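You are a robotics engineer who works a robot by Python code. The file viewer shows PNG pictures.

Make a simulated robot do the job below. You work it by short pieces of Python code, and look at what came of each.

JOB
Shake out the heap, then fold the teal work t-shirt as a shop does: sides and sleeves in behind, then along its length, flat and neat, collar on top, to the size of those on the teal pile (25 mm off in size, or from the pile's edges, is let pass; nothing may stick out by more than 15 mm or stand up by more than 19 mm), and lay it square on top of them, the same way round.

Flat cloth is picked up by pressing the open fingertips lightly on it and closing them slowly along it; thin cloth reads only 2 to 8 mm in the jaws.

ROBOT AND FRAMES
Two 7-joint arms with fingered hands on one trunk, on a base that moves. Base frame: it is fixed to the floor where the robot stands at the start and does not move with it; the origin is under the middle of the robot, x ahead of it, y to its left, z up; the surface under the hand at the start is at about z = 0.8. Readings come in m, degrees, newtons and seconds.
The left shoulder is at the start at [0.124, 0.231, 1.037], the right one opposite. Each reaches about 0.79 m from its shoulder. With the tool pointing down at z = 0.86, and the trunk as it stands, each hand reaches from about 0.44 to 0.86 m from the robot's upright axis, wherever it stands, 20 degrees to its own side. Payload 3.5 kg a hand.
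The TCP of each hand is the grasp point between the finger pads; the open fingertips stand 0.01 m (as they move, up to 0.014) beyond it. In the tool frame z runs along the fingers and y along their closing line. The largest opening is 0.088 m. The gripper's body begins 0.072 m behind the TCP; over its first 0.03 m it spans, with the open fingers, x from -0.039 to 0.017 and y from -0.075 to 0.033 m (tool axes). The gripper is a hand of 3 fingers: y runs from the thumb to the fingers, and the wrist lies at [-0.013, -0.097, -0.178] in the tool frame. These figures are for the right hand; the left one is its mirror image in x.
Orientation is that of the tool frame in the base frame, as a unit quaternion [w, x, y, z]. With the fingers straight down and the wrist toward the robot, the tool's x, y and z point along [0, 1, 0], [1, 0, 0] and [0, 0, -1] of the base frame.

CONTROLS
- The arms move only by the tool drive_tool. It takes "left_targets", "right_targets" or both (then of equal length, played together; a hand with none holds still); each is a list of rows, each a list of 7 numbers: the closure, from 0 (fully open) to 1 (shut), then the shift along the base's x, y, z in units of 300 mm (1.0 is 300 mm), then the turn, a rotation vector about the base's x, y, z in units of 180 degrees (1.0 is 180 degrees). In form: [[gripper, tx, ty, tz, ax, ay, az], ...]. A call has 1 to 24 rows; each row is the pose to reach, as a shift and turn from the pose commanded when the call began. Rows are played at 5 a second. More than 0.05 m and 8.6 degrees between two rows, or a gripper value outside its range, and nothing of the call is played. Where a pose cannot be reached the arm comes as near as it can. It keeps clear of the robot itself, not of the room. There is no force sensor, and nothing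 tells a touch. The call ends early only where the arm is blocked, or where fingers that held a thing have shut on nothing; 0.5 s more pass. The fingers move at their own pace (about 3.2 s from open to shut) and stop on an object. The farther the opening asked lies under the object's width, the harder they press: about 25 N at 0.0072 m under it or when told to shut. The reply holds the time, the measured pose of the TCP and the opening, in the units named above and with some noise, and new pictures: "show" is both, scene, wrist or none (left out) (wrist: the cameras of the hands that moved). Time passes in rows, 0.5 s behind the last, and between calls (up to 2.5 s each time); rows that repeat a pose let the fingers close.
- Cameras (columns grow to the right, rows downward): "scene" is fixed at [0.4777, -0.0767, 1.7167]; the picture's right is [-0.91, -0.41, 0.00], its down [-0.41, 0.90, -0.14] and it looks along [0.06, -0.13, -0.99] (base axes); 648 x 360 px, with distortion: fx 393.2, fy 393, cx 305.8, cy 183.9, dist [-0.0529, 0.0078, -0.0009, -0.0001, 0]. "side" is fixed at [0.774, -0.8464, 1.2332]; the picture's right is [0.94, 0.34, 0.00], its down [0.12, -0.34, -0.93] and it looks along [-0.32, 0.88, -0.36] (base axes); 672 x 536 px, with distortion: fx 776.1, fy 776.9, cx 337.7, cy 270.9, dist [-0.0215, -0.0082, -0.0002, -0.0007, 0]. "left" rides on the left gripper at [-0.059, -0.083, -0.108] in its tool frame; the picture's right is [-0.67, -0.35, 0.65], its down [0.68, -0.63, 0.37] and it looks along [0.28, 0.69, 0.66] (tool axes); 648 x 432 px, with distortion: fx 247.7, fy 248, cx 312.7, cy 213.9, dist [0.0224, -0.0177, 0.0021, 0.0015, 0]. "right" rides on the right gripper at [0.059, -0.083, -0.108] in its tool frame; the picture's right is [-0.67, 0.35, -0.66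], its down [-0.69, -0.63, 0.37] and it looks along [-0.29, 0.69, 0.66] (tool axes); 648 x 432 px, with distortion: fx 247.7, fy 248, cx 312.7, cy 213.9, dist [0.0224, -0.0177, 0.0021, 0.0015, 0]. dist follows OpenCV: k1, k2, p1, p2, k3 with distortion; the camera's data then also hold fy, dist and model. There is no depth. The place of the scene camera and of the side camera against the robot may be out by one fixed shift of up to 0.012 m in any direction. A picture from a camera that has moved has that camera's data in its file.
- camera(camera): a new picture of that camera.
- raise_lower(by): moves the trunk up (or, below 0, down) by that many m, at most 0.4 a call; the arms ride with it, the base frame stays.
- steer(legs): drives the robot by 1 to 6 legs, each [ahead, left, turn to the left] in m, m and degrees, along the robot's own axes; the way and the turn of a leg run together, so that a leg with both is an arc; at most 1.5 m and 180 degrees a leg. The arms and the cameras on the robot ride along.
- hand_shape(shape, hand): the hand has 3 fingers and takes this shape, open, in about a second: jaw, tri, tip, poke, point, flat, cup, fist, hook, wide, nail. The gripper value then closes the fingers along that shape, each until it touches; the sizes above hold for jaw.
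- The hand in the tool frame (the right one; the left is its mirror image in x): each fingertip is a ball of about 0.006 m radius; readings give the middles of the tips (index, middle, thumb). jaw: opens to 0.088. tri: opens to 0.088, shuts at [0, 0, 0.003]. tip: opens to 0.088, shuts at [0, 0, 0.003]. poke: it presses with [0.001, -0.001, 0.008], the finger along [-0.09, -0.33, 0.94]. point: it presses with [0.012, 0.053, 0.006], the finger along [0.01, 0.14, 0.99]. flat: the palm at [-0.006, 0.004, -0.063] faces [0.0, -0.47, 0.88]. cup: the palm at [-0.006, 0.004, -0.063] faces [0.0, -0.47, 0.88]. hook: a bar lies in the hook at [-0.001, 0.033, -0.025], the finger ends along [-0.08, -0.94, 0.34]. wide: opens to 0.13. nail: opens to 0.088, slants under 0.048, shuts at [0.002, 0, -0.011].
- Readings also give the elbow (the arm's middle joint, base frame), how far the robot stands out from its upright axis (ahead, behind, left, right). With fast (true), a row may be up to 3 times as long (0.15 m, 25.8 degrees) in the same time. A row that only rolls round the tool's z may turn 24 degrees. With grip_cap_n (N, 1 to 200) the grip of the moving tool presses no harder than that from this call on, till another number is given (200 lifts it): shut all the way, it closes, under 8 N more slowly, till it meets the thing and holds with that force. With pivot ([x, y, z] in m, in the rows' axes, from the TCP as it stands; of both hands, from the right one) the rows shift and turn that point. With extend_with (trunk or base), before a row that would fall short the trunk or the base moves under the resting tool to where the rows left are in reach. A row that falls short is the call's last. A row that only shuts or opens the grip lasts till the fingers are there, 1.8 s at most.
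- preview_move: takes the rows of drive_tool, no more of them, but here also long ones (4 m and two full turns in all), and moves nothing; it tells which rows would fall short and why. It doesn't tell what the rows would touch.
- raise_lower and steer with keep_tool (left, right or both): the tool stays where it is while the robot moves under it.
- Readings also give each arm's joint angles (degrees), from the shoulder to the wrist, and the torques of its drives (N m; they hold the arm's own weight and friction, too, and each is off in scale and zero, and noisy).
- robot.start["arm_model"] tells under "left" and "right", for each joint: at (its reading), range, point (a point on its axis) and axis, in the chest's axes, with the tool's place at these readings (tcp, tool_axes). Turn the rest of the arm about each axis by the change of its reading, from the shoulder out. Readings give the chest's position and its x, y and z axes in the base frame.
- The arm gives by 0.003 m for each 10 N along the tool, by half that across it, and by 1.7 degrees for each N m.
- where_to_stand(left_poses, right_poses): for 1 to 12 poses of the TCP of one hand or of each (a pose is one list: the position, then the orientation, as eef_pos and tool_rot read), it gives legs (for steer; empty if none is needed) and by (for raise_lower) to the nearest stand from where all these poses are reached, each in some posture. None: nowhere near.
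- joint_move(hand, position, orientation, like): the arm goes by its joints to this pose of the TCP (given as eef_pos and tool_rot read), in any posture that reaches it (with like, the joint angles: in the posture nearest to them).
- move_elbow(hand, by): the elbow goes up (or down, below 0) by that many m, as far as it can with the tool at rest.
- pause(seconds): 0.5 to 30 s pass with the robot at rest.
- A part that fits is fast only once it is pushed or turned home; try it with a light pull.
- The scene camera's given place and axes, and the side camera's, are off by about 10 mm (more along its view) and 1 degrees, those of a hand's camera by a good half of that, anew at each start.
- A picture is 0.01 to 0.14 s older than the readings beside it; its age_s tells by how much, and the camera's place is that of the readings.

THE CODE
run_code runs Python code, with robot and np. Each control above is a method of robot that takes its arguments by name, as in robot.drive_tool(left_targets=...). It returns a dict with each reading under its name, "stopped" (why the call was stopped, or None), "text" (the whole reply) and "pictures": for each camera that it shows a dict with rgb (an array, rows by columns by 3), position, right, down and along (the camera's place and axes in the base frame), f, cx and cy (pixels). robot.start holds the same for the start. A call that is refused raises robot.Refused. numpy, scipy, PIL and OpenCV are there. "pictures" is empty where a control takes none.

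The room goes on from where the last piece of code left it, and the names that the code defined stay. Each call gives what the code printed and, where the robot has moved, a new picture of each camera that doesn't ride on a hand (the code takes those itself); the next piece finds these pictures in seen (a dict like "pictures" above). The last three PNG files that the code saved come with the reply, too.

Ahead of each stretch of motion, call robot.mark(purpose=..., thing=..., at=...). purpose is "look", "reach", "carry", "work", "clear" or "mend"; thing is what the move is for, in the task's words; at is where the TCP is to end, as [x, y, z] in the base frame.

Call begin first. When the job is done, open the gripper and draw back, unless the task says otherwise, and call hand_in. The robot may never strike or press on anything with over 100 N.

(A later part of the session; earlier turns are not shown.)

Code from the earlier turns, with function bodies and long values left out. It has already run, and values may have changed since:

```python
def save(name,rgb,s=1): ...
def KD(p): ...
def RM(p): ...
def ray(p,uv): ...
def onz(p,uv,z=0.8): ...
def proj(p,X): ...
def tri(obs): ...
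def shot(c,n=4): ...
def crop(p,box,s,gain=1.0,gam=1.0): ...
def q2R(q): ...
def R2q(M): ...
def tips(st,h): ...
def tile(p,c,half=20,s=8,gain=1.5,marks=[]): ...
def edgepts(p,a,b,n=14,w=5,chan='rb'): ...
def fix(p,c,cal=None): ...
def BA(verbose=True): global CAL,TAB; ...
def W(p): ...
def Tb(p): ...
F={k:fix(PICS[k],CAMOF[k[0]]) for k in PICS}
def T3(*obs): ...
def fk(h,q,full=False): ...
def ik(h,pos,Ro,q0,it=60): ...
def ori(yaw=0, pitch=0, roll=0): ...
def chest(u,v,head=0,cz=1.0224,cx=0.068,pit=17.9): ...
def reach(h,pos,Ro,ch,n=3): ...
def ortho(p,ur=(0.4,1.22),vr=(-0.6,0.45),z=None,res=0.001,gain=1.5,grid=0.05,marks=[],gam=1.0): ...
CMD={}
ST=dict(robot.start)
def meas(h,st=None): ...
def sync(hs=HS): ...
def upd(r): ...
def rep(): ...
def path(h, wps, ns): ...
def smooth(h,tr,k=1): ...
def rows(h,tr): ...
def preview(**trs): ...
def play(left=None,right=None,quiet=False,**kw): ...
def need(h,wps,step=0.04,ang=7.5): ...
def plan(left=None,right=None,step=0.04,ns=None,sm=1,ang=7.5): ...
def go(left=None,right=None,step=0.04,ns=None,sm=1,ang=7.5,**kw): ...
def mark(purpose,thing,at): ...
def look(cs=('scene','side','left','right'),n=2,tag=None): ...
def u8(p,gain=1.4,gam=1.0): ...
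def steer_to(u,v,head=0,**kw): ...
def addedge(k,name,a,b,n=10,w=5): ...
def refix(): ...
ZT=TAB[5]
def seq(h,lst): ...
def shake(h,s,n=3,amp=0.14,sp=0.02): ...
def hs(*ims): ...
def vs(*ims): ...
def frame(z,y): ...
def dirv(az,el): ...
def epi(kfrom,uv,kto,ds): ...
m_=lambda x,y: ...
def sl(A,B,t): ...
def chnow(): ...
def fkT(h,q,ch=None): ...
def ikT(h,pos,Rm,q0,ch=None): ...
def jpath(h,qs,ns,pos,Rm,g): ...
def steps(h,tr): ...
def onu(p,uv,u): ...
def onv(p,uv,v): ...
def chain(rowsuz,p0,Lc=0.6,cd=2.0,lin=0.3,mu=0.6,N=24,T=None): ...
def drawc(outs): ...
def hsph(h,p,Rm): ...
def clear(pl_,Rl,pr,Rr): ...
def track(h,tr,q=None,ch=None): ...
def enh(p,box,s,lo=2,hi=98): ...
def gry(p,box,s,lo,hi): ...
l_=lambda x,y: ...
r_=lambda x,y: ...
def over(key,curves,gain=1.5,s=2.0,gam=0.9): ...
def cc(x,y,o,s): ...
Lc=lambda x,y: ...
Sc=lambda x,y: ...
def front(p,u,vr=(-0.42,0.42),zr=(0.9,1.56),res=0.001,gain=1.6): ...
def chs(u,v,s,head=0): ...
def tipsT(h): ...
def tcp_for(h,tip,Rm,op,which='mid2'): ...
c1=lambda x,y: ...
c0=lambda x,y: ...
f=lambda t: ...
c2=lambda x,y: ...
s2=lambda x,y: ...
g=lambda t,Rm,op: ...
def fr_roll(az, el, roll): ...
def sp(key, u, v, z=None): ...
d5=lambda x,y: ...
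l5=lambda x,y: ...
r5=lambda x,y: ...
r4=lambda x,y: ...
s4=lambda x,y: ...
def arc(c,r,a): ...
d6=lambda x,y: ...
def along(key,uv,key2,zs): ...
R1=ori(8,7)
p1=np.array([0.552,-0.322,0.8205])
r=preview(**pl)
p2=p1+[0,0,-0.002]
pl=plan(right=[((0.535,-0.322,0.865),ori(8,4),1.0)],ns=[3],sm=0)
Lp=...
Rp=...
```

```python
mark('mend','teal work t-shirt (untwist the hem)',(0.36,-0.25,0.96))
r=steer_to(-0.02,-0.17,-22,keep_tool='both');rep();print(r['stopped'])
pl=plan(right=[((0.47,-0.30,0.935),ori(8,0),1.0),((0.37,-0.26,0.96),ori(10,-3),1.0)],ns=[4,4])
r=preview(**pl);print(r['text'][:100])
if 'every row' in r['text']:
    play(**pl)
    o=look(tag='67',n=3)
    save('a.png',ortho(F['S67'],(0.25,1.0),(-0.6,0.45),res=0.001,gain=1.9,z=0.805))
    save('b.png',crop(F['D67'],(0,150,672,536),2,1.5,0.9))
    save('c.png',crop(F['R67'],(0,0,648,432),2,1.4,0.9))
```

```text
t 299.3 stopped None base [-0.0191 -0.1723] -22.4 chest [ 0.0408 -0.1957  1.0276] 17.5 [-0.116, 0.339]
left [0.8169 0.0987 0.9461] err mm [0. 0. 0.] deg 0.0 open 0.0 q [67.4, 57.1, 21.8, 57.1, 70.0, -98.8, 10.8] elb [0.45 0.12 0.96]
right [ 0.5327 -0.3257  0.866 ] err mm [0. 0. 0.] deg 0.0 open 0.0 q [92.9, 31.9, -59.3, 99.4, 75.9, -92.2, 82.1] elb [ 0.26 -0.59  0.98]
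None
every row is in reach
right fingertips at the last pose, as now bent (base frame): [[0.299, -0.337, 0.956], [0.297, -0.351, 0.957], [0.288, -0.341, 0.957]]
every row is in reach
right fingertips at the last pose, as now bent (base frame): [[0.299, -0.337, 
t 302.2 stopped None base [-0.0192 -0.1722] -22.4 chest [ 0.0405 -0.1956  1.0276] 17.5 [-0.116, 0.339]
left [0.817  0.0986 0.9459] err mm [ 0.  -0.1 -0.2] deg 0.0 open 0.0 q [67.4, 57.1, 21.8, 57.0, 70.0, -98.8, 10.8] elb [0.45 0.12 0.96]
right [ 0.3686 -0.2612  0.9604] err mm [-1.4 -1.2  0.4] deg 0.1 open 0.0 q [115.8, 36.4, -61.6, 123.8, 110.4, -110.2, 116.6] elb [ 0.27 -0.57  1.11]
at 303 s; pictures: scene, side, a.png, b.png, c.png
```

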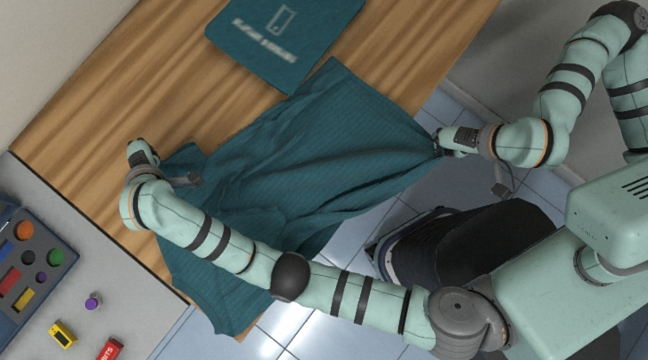

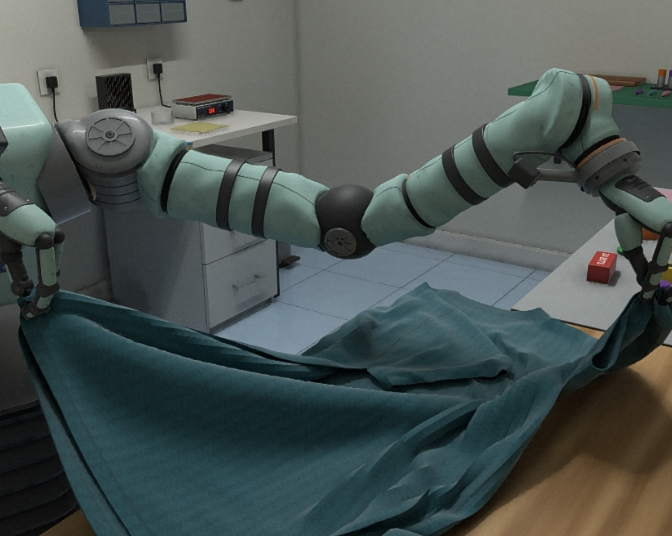

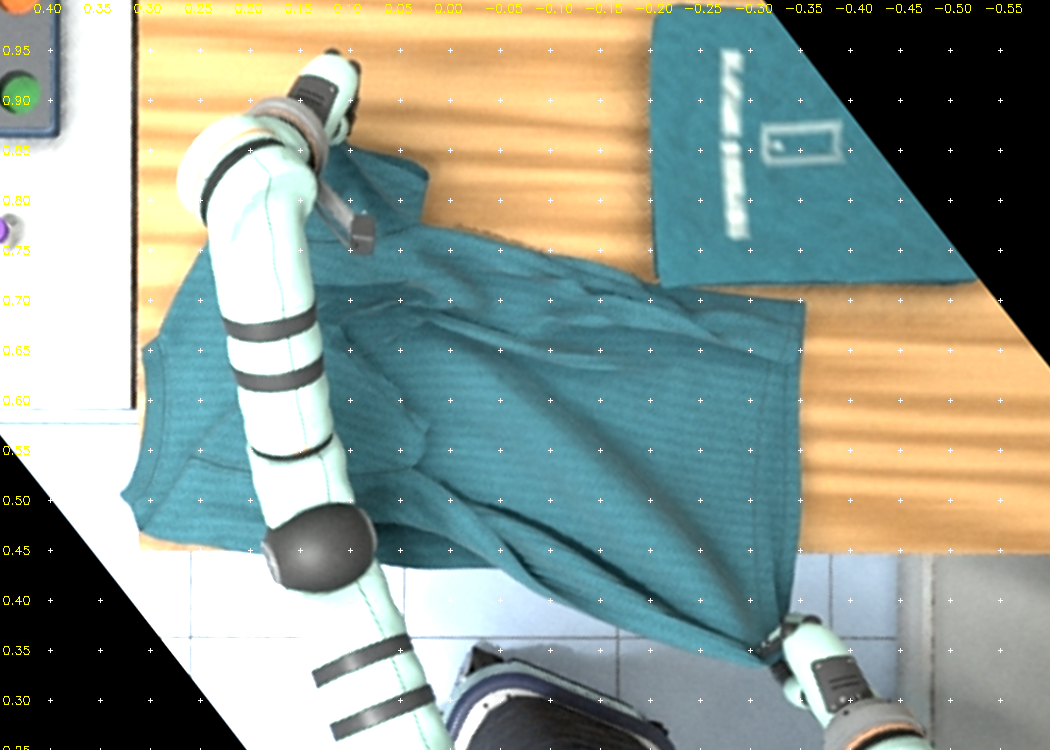

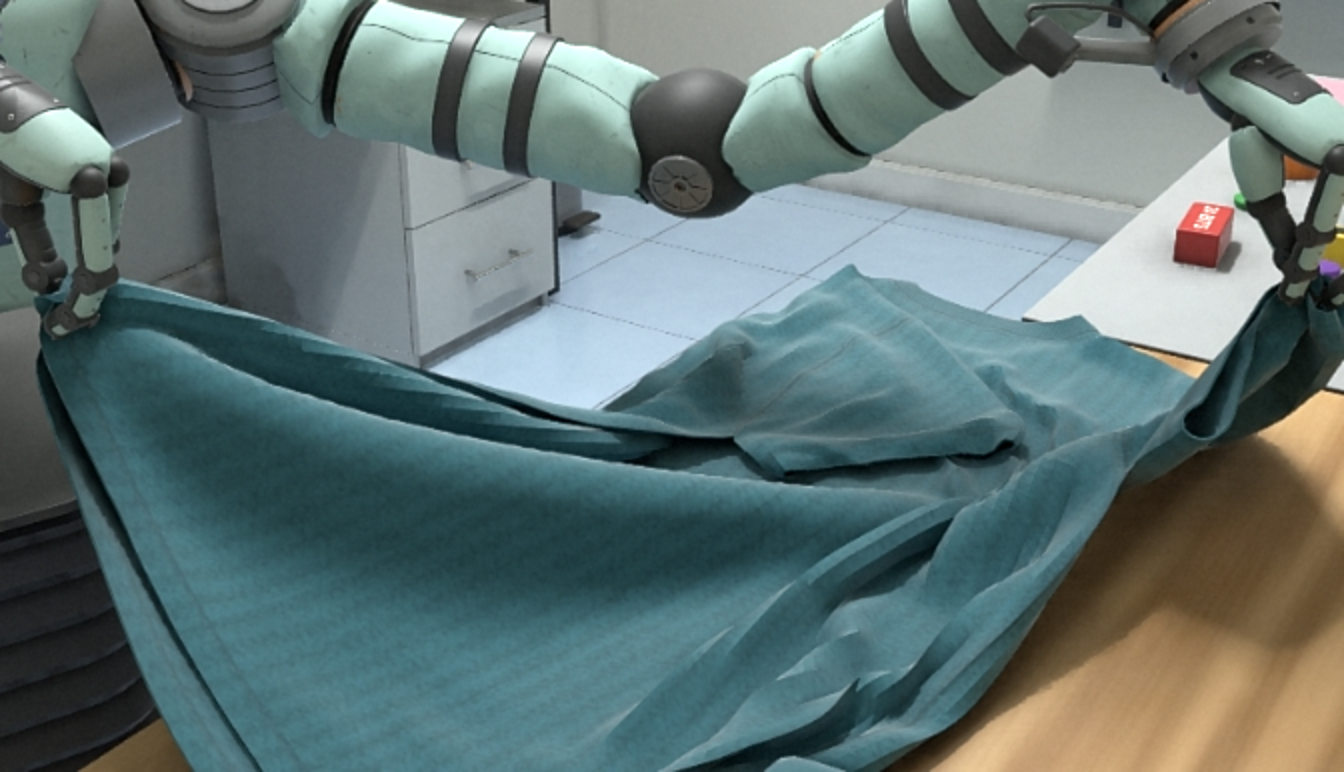

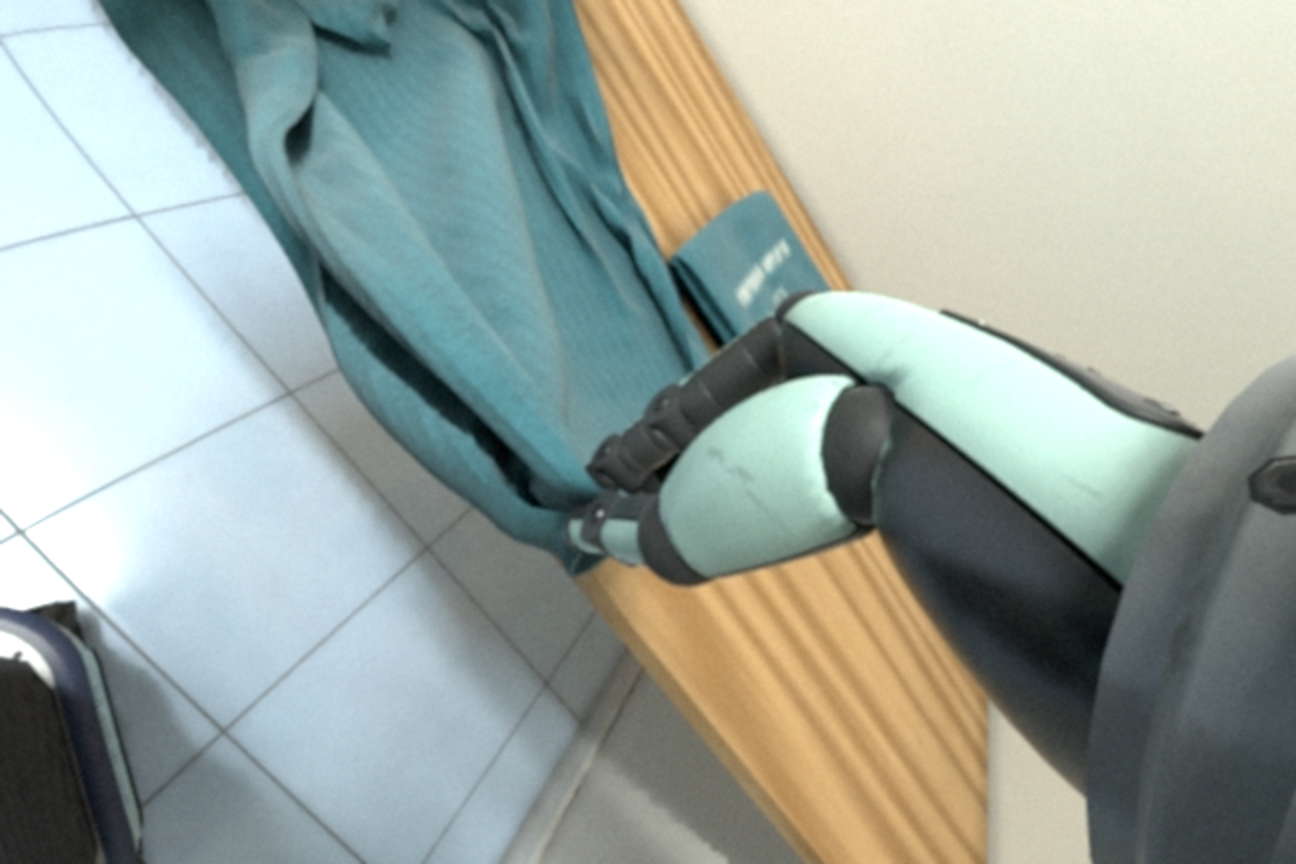

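```python
save('a.png',hs(ortho(F['S61'],(0.40,0.95),(-0.15,0.38),res=0.0008,gain=2.2,z=0.815),ortho(F['S57'],(0.40,0.95),(-0.15,0.38),res=0.0008,gain=2.2,z=0.80)))
save('b.png',vs(crop(F['D61'],(250,250,672,536),2.4,1.6,0.9),crop(F['D60'],(250,200,672,486),2.4,1.6,0.9)))
save('c.png',crop(F['L67'],(230,100,648,432),2.8,1.4,0.9))
```

```text
at 303 s; pictures: a.png, b.png, c.png
```

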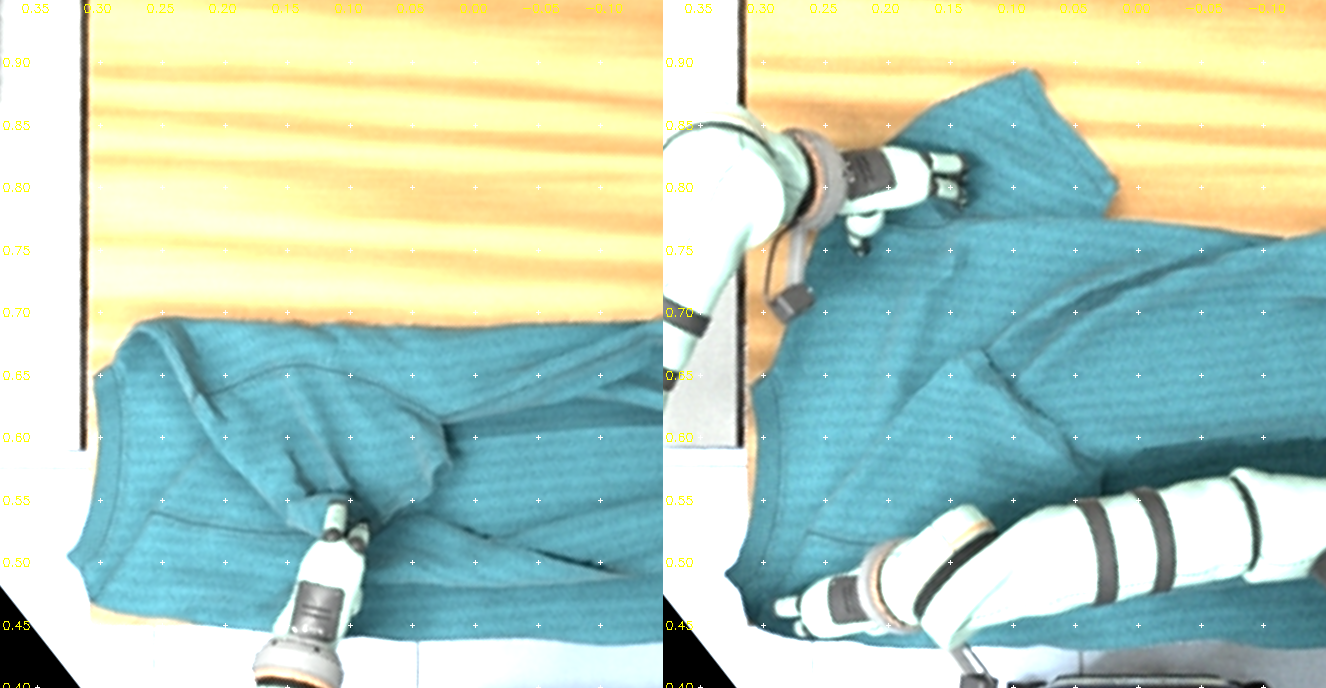

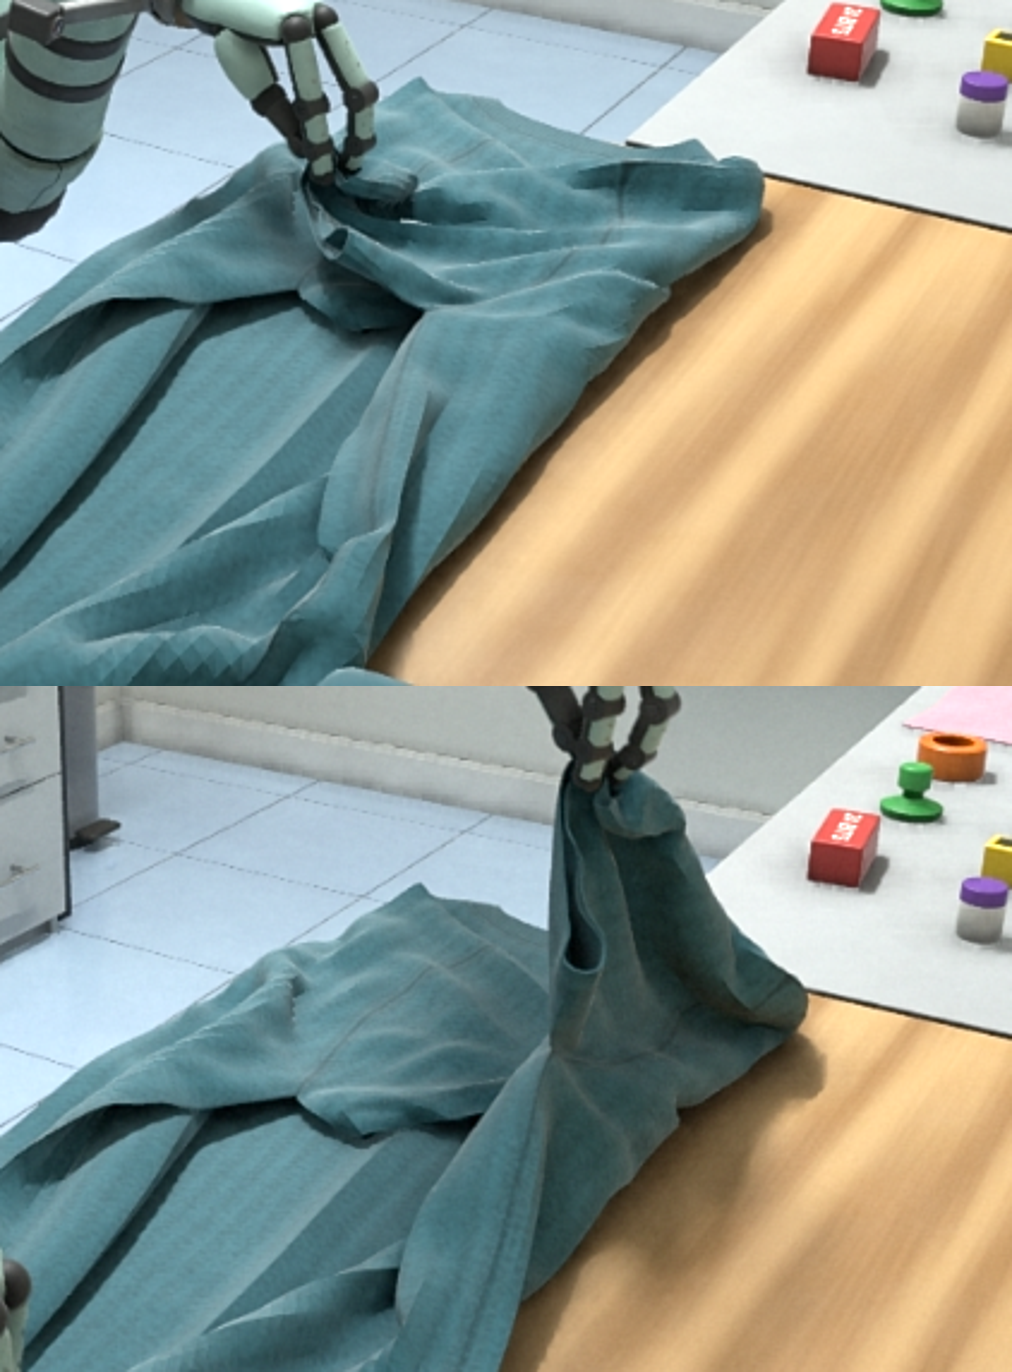

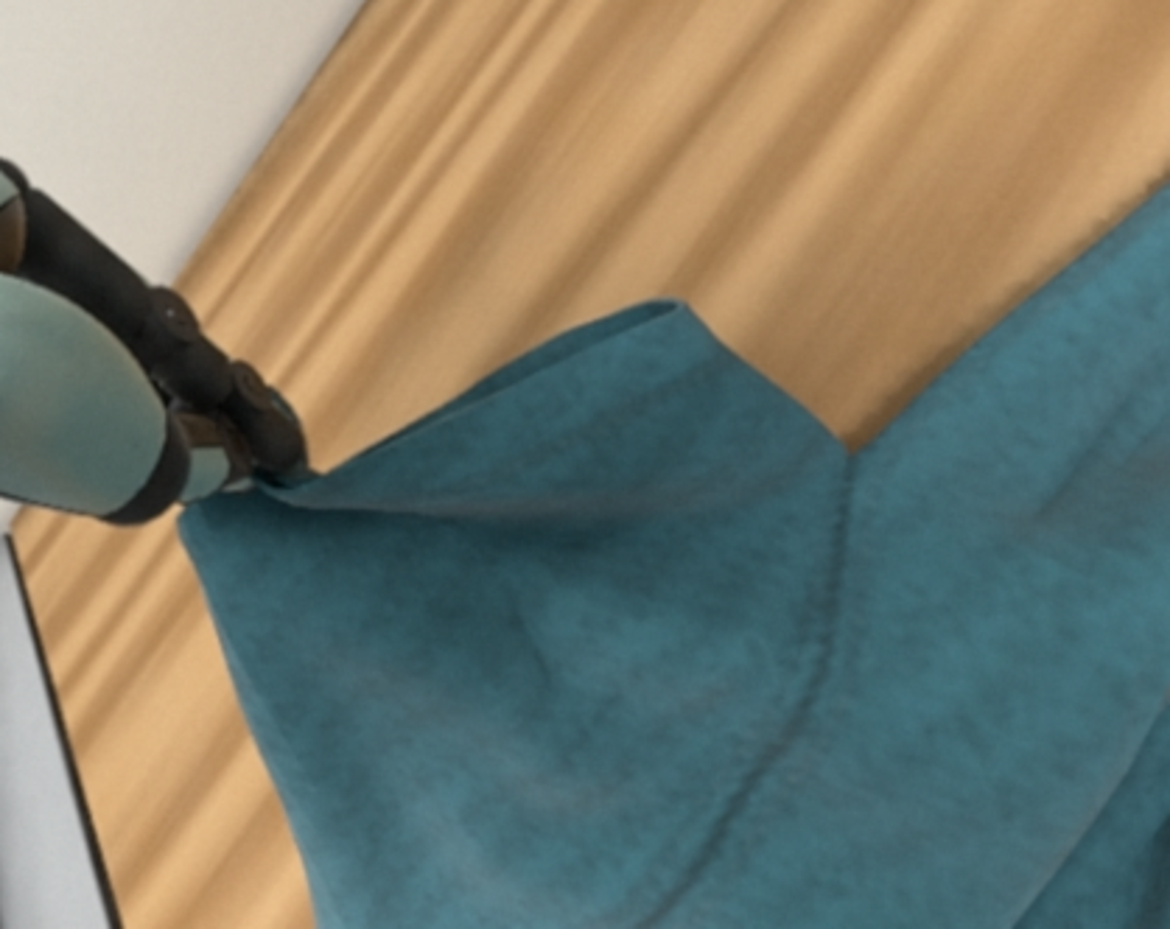

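```python
c0=(0.716,0.102,0.80)
pe=np.array([0.566,0.105,0.848])
mark('work','teal work t-shirt (far sleeve)',pe)
wp=[(arc(c0,0.168,78),ori(-16,16),1.0),(arc(c0,0.158,104),ori(-14,23),1.0),(arc(c0,0.154,130),ori(-12,30),1.0),(arc(c0,0.154,148),ori(-10,35),1.0),(pe,ori(-10,38),1.0)]
pl=plan(left=wp,ns=[3,3,3,2,2])
print(track('left',pl['left']))
r=preview(**pl);print(r['text'][:300])
```

```text
(array([ 11.9843,  11.9511,  54.1904, 136.5764,  66.4937, -81.8636,   7.3155]), np.float64(3.947034487337322e-05), np.float64(10.401393941435927))
every row is in reach
left fingertips at the last pose, as now bent (base frame): [[0.568, -0.037, 0.846], [0.585, -0.027, 0.849], [0.576, -0.029, 0.848]]
every row is in reach
left fingertips at the last pose, as now bent (base frame): [[0.568, -0.037, 0.846], [0.585, -0.027, 0.849], [0.576, -0.029, 0.848]]
at 303 s; pictures: scene, side
```

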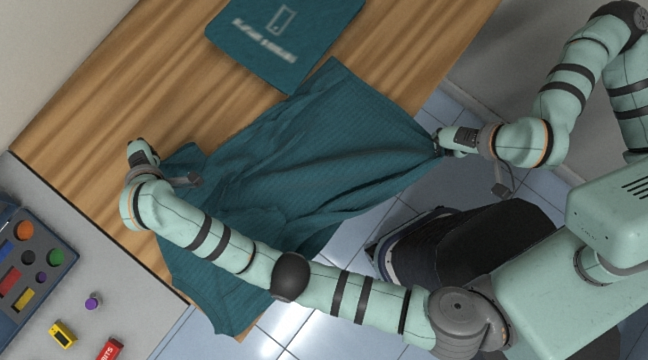

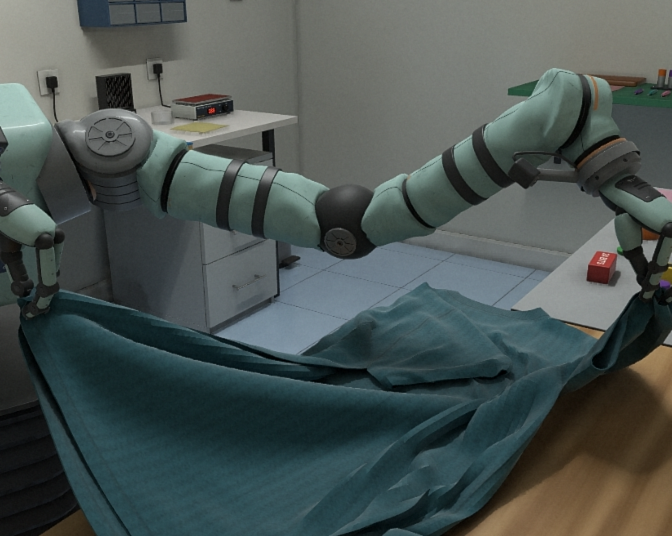

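```python
def armcl(h,tr,q=None,ch=None,verb=False):
    # least clearance of forearm axis from the wooden table slab, along a track
    q=np.array(ST[h+'_joint angles'] if q is None else q);c,Rc=ch or chnow();m=9
    for a in tr:
        q,e,pts=ikT(h,a[0],a[1],q,ch);P=pts@Rc.T+c
        s=P[3]+np.linspace(0,1,12)[:,None]*(P[5]-P[3])
        d=np.linalg.norm(np.c_[np.maximum(0.4475-s[:,0],0),np.maximum(s[:,2]-ZT,0)],axis=1).min();m=min(m,d)
        if verb:print(a[0].round(3),'elb',P[3].round(2),'wr',P[5].round(2),round(d,3),round(e,4),q.round(0))
    return round(m,3)
armcl('left',pl['left'],verb=True)
```

```text
[0.795 0.1   0.952] elb [0.44 0.13 0.94] wr [0.67 0.15 1.11] 0.138 0.0 [  61.   56.   25.   67.   72. -102.   17.]
[0.773 0.101 0.958] elb [0.43 0.14 0.92] wr [0.65 0.15 1.11] 0.121 0.0 [  56.   56.   28.   77.   75. -105.   22.]
[0.75  0.102 0.962] elb [0.42 0.15 0.9 ] wr [0.62 0.15 1.11] 0.109 0.0 [  50.   55.   31.   85.   77. -107.   27.]
[0.727 0.102 0.961] elb [0.4  0.16 0.88] wr [0.59 0.15 1.1 ] 0.098 0.0 [  45.   54.   35.   94.   78. -107.   30.]
[0.702 0.102 0.957] elb [0.38 0.17 0.86] wr [0.56 0.15 1.09] 0.094 0.0 [  39.   52.   38.  102.   79. -108.   33.]
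[0.679 0.102 0.951] elb [0.36 0.17 0.84] wr [0.53 0.15 1.08] 0.098 0.0 [  34.   49.   42.  109.   78. -108.   34.]
[0.658 0.102 0.942] elb [0.34 0.17 0.82] wr [0.5  0.15 1.06] 0.104 0.0 [  30.   45.   44.  116.   77. -106.   34.]
[0.637 0.102 0.93 ] elb [0.32 0.17 0.8 ] wr [0.48 0.15 1.04] 0.111 0.0 [  26.   41.   47.  122.   76. -104.   33.]
[0.618 0.102 0.916] elb [0.29 0.16 0.78] wr [0.45 0.15 1.02] 0.12 0.0 [  23.   35.   49.  127.   74. -102.   30.]
[0.601 0.102 0.9  ] elb [0.27 0.14 0.76] wr [0.43 0.15 1.  ] 0.128 0.0 [ 20.  29.  51. 132.  71. -98.  26.]
[0.587 0.102 0.882] elb [0.24 0.12 0.74] wr [0.41 0.15 0.97] 0.135 0.0 [ 17.  22.  52. 135.  68. -92.  20.]
[0.576 0.104 0.865] elb [0.21 0.11 0.73] wr [0.4  0.15 0.95] 0.137 0.0 [ 14.  17.  53. 136.  67. -87.  14.]
[0.566 0.105 0.848] elb [0.19 0.09 0.72] wr [0.39 0.15 0.93] 0.136 0.0 [ 12.  12.  54. 137.  66. -82.   7.]
at 303 s; pictures: none, as the robot has not moved
```

```python
play(**pl)
o=look(tag='68',n=3)
save('a.png',ortho(F['S68'],(0.30,0.85),(-0.42,0.38),res=0.0007,gain=2.1,z=0.81))
save('b.png',crop(F['D68'],(150,200,672,536),2.4,1.5,0.9))
save('c.png',crop(F['L68'],(200,50,648,432),2.4,1.4,0.9))
```

```text
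t 307.0 stopped None base [-0.0192 -0.1722] -22.4 chest [ 0.0394 -0.1957  1.0272] 17.5 [-0.116, 0.339]
left [0.5656 0.1024 0.8503] err mm [-0.4 -2.6  2.3] deg 0.1 open 0.0 q [10.9, 13.3, 53.5, 137.3, 66.2, -81.5, 9.4] elb [0.19 0.1  0.73]
right [ 0.3688 -0.2606  0.9607] err mm [-1.2 -0.6  0.7] deg 0.1 open 0.0 q [115.8, 36.2, -61.6, 123.4, 110.5, -110.2, 116.4] elb [ 0.27 -0.57  1.11]
at 307 s; pictures: scene, side, a.png, b.png, c.png
```

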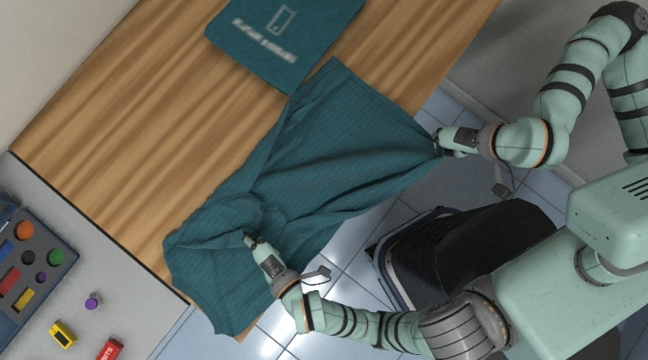

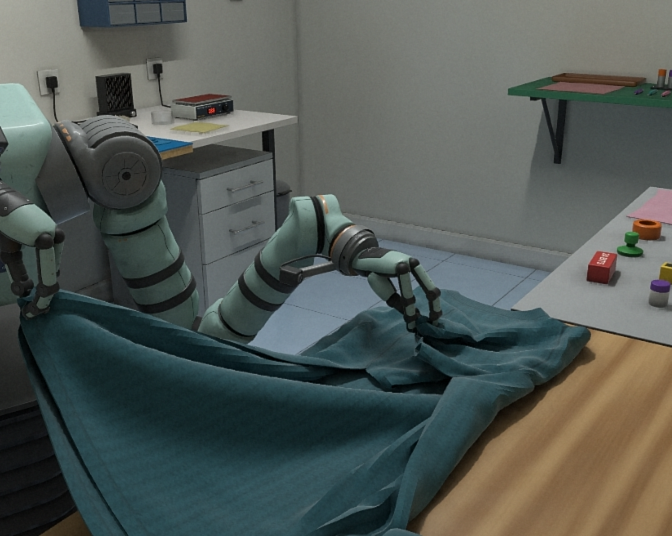

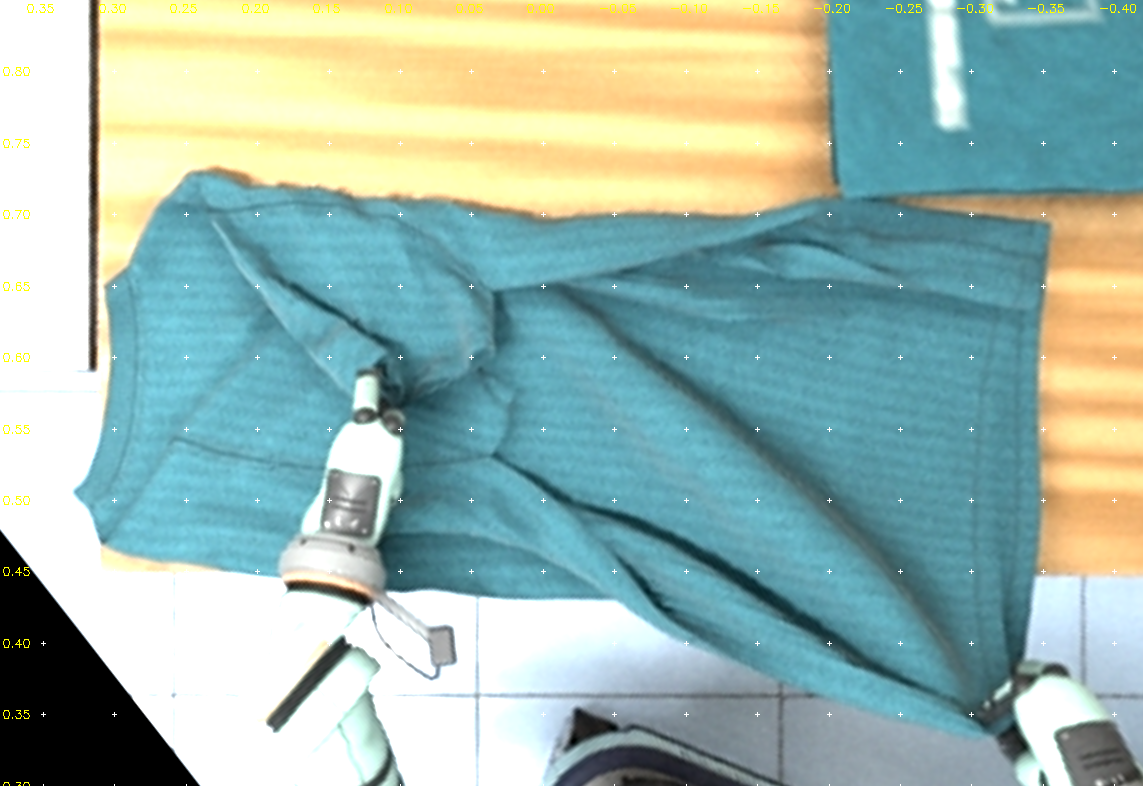

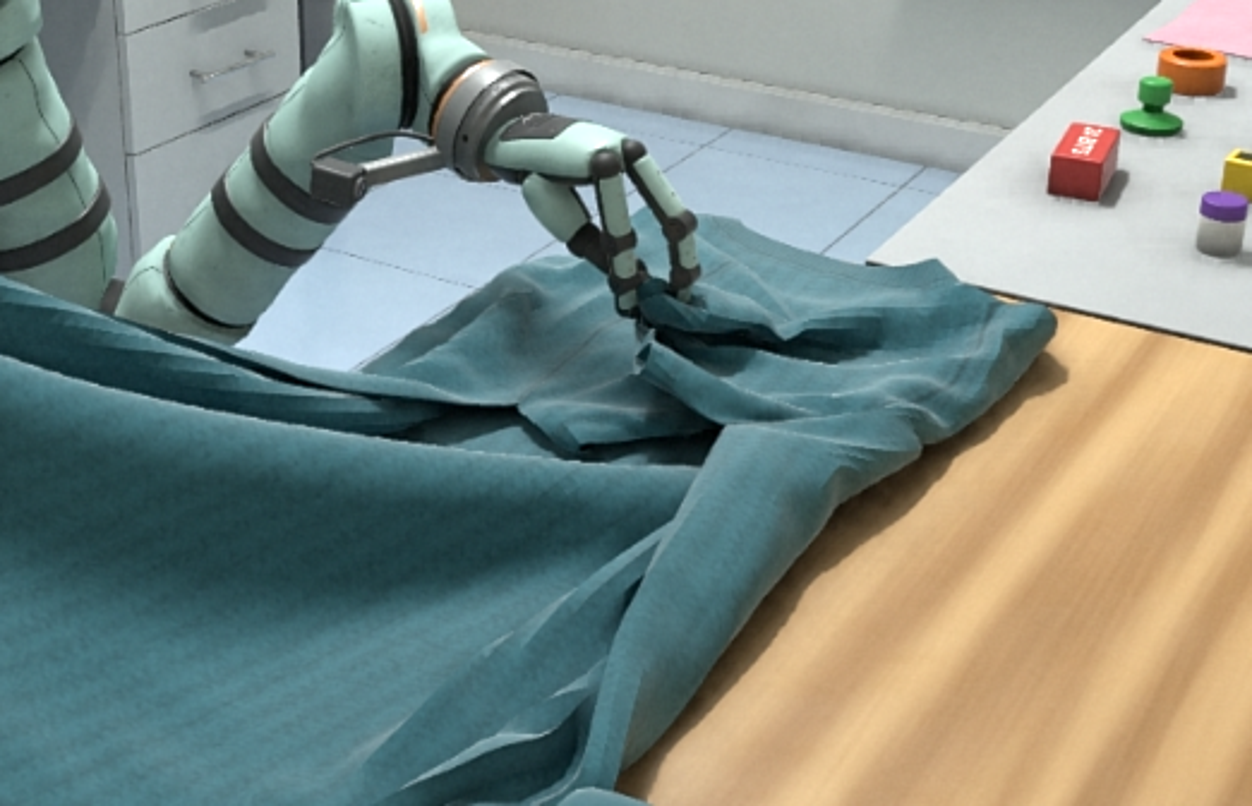

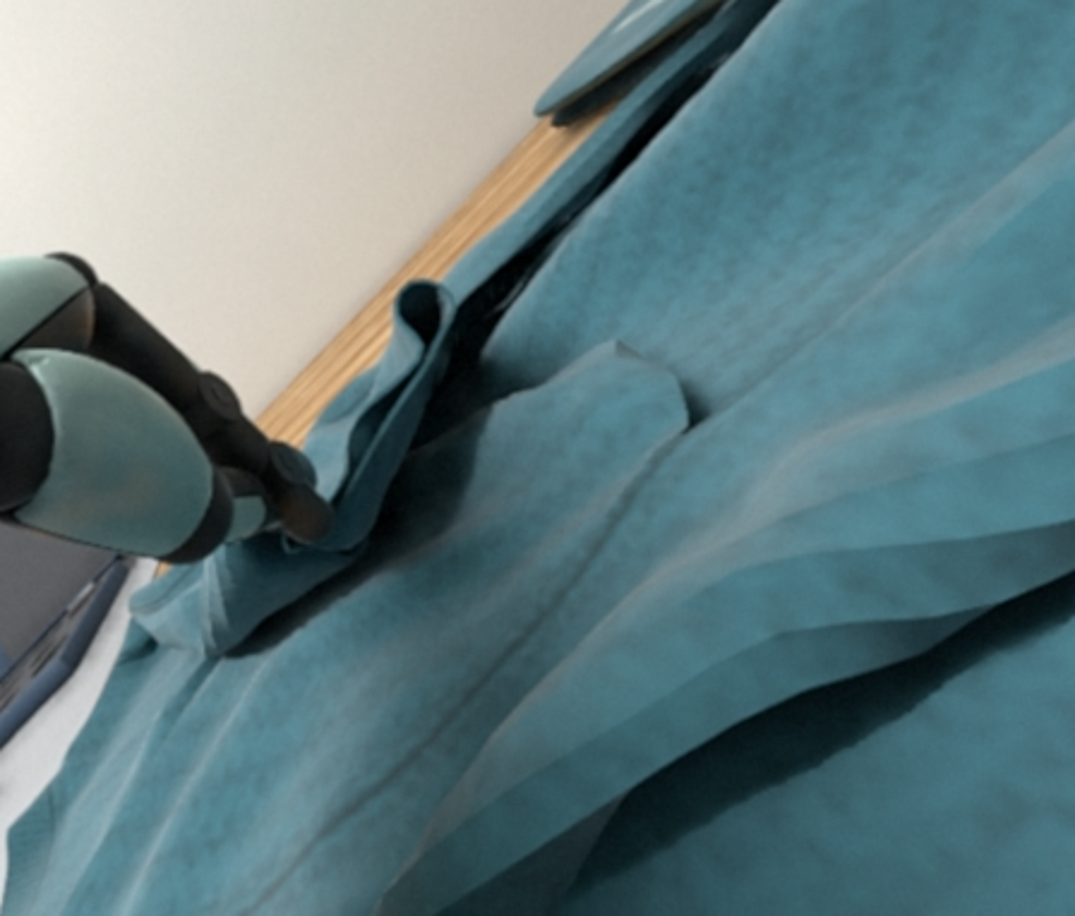

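```python
pe=np.array([0.557,0.090,0.842]);Re=ori(-10,38)
mark('work','teal work t-shirt (far sleeve)',pe)
play(left=[((CMD['left'][0]+pe)/2,Re,1.0),(pe,Re,1.0)],quiet=True)
mark('clear','teal work t-shirt (far sleeve)',(0.53,0.09,0.88))
play(left=[(pe,Re,0.72)],quiet=True)
pl=plan(left=[((0.54,0.09,0.852),ori(-10,33),0.7),((0.535,0.08,0.89),ori(-12,25),0.65)],ns=[1,2],sm=0)
r=preview(**pl);print(r['text'][:60])
play(**pl)
o=look(tag='69',n=3)
save('a.png',ortho(F['S69'],(0.40,0.78),(-0.1,0.36),res=0.0004,gain=2.3,z=0.815))
save('b.png',crop(F['D69'],(330,260,630,460),4,1.6,0.9))
save('c.png',crop(F['L69'],(200,100,560,432),3,1.4,0.9))
```

```text
every row is in reach
left fingertips at the last pose, as now bent (base frame): [[0.552, -0.064, 0.896], [0.557, -0.051, 0.897], [0.522, -0.044, 0.88]]
every row is in reach
left fingertips at the last pose, as n
t 310.8 stopped None base [-0.0192 -0.1722] -22.4 chest [ 0.0387 -0.1952  1.0287] 17.4 [-0.116, 0.339]
left [0.5339 0.0776 0.8914] err mm [-1.1 -2.4  1.4] deg 0.5 open 0.0293 q [7.0, 35.1, 49.5, 143.9, 78.9, -104.8, 44.6] elb [0.22 0.19 0.78]
right [ 0.3686 -0.2606  0.9607] err mm [-1.4 -0.6  0.7] deg 0.1 open 0.0 q [115.5, 36.2, -61.7, 123.5, 110.1, -110.1, 116.3] elb [ 0.27 -0.57  1.11]
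at 311 s; pictures: scene, side, a.png, b.png, c.png
```

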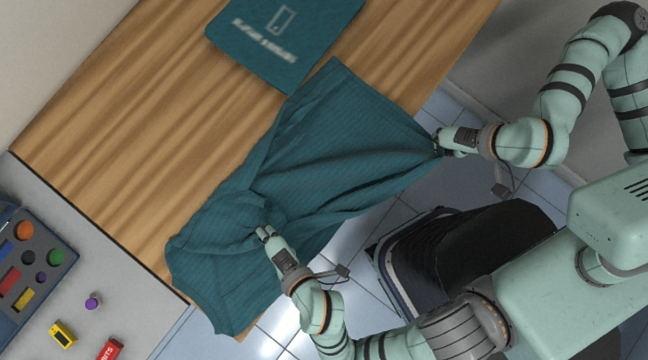

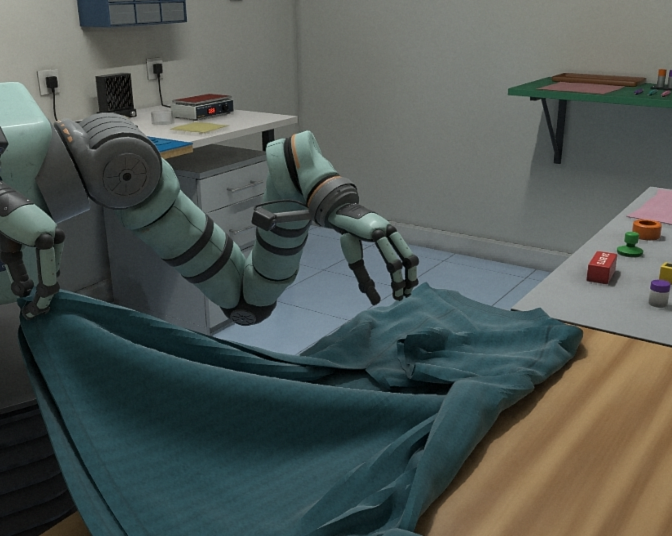

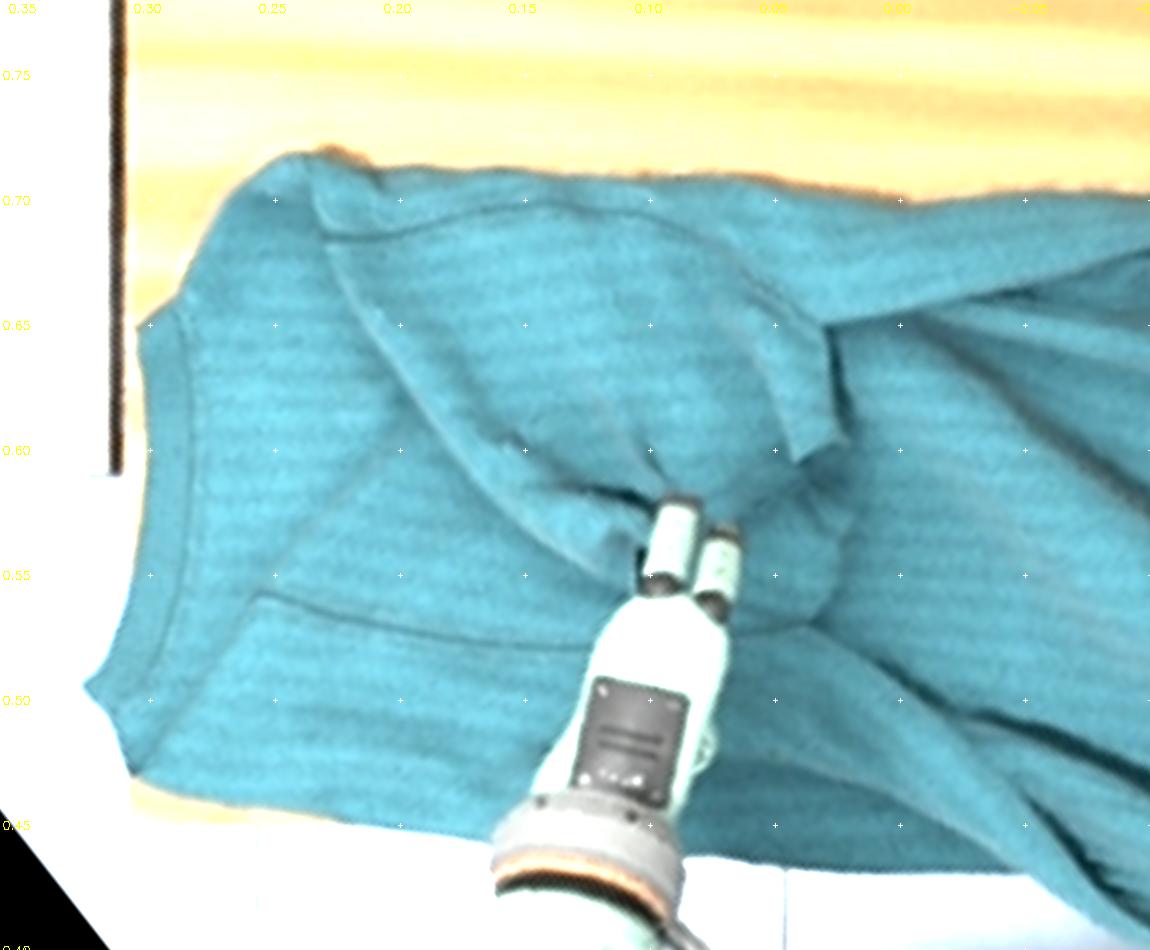

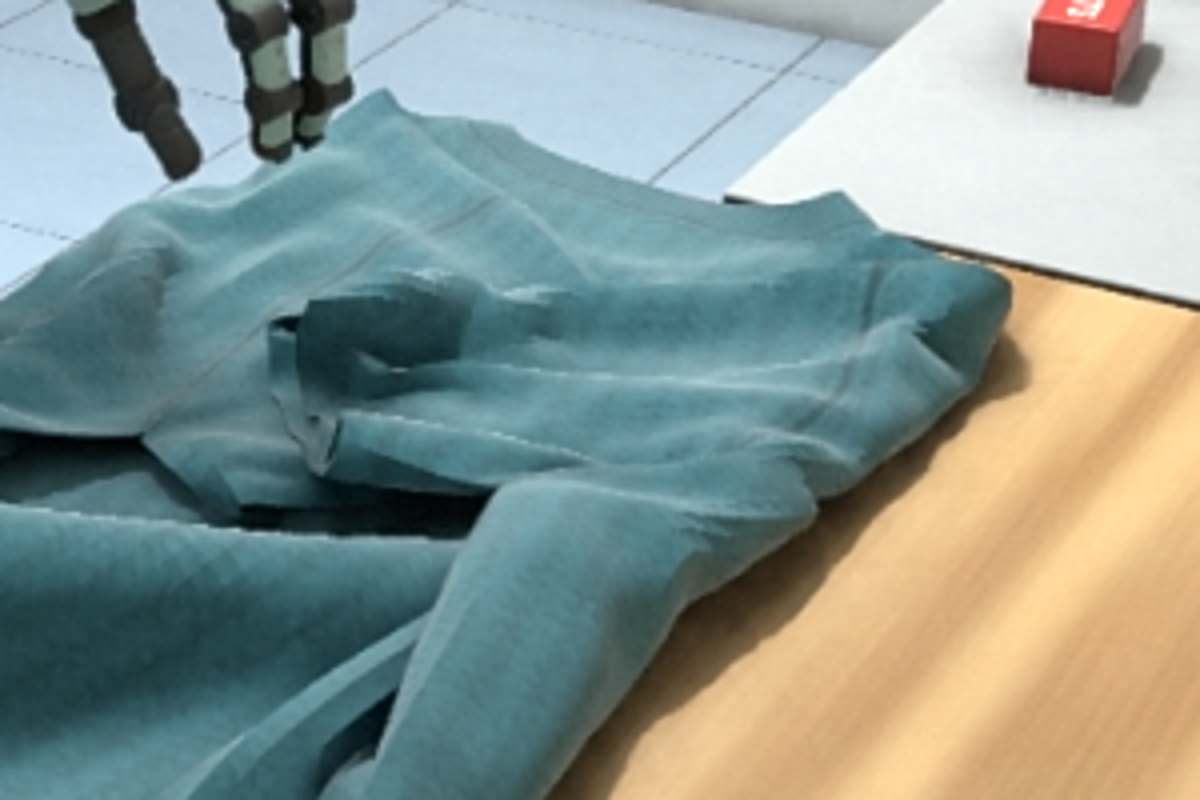

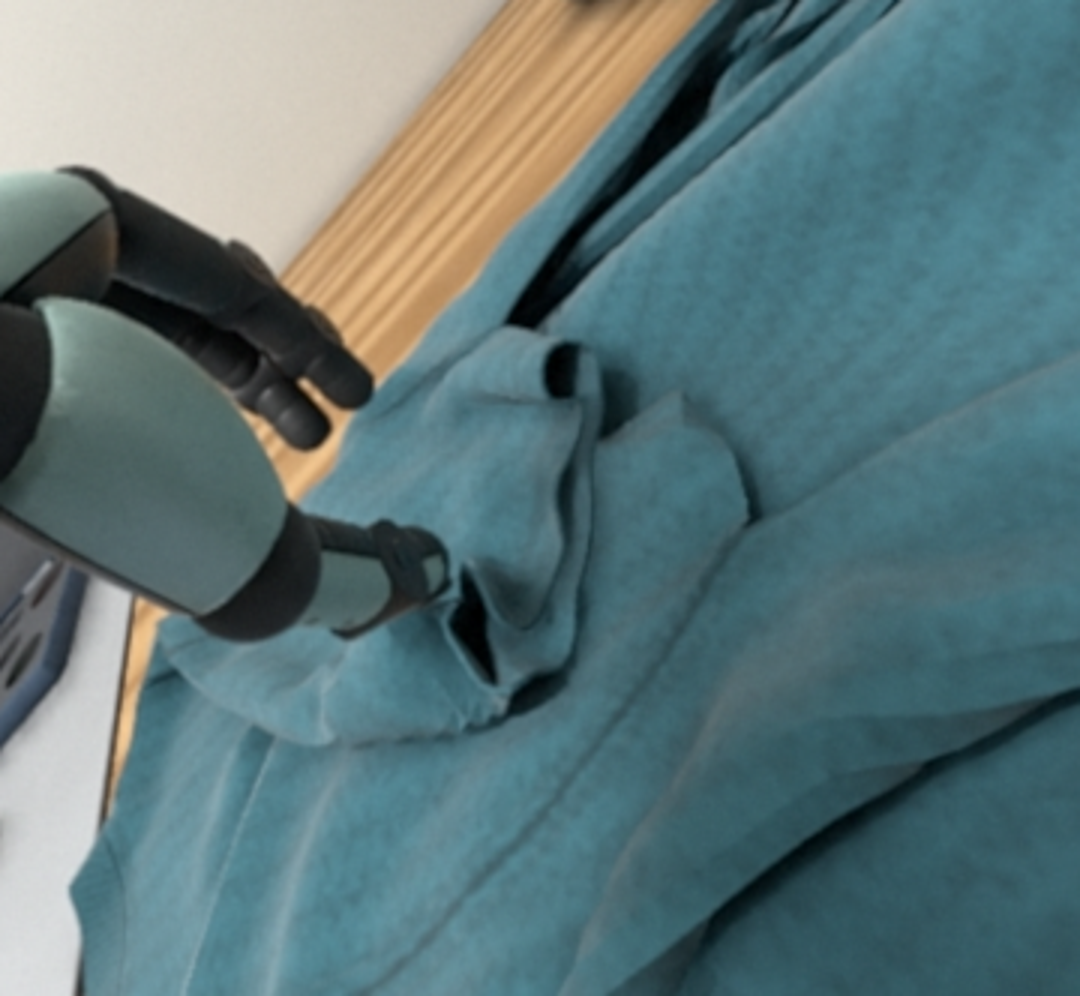

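```python
cL=lambda x,y:('L69',cc(x,y,(200,100),3));cD=lambda x,y:('D69',cc(x,y,(330,260),4))
print('curl tip',T3(cL(465,565),cD(310,300)))
print('curl outer',T3(cL(445,612),cD(272,322)))
print('cuff inner corner top',T3(cL(555,348),cD(340,412)))
print('armpit near',T3(cL(750,522),cD(143,437),sp('S69',0.531,0.035,0.815)))
print('curl base',T3(cL(500,700),sp('S69',0.545,0.11,0.815)))
print('far armpit',T3(cD(497,490),sp('S69',0.65,0.03,0.815),cL(520,322)))
print('far shoulder tip',T3(cD(877,265),sp('S69',0.686,0.231,0.815)))
print('near shoulder tip',T3(cD(497,197),sp('S69',0.543,0.257,0.815)))
print('near cuff inner',T3(cD(240,512),cL(680,395)))
```

```text
curl tip (array([0.5597, 0.0872, 0.8411]), [[-0.3, -0.1], [-0.1, 0.2]])
curl outer (array([0.5495, 0.0928, 0.8361]), [[11.0, 1.4], [4.1, -5.2]])
cuff inner corner top (array([0.6003, 0.0291, 0.84  ]), [[-2.0, -0.1], [-1.1, 1.2]])
armpit near (array([0.533 , 0.0352, 0.8121]), [[0.3, 1.0], [-1.3, -0.2], [-0.7, -0.4]])
curl base (array([0.5455, 0.1078, 0.8178]), [[-1.5, 2.6], [0.3, -0.9]])
far armpit (array([0.6475, 0.0281, 0.8302]), [[-1.9, 1.5], [0.4, -0.9], [-3.4, 1.6]])
far shoulder tip (array([0.6824, 0.2279, 0.8283]), [[0.5, -0.0], [0.3, 0.0]])
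near shoulder tip (array([0.5414, 0.2574, 0.8079]), [[1.8, -0.2], [1.1, 0.1]])
near cuff inner (array([0.5791, 0.0162, 0.8108]), [[0.6, -0.4], [1.1, -0.0]])
at 311 s; pictures: none, as the robot has not moved
```

```python
Rs=ori(-30,-8);op=0.03;g=0.65
tp=lambda p:tcp_for('left',p,Rs,op)
mark('work','teal work t-shirt (smooth the far cuff)',tp((0.515,0.128,0.823)))
pl=plan(left=[(tp((0.584,0.069,0.862)),Rs,g),(tp((0.580,0.074,0.830)),Rs,g),(tp((0.556,0.094,0.828)),Rs,g),(tp((0.532,0.114,0.8235)),Rs,g),(tp((0.515,0.128,0.823)),Rs,g),(tp((0.515,0.125,0.85)),Rs,g)],ns=[5,2,2,2,1,1],sm=0)
print(armcl('left',pl['left']),steps('left',pl['left']))
r=preview(**pl);print(r['text'][:200])
if 'every row' in r['text']:
    play(**pl)
    o=look(tag='70',n=3)
    save('a.png',ortho(F['S70'],(0.40,0.78),(-0.1,0.36),res=0.0005,gain=2.3,z=0.815))
    save('b.png',crop(F['D70'],(330,260,630,460),4,1.6,0.9))
    save('c.png',crop(F['L70'],(200,100,560,432),2.5,1.4,0.9))
```

```text
0.155 (np.float64(0.027166155414412276), np.float64(7.493941263762218))
every row is in reach
left fingertips at the last pose, as now bent (base frame): [[0.524, -0.008, 0.852], [0.534, 0.002, 0.852], [0.497, 0.025, 0.858]]
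every row is in reach
left fingertips at the last pose, as now bent (base frame): [[0.524, -0.008, 0.852], [0.534, 0.002, 0.852], [0.497, 0.025, 0.858]]
t 314.0 stopped None base [-0.0192 -0.1722] -22.4 chest [ 0.0393 -0.1949  1.0278] 17.4 [-0.116, 0.339]
left [0.4963 0.1311 0.8576] err mm [-0.1 -2.4  1.7] deg 0.2 open 0.0293 q [-6.0, 59.3, 51.6, 124.8, 117.4, -118.6, 41.9] elb [0.22 0.28 0.89]
right [ 0.369  -0.2605  0.9607] err mm [-1.  -0.5  0.7] deg 0.1 open 0.0 q [115.6, 36.2, -61.6, 123.5, 110.3, -110.1, 116.3] elb [ 0.27 -0.57  1.11]
at 314 s; pictures: scene, side, a.png, b.png, c.png
```

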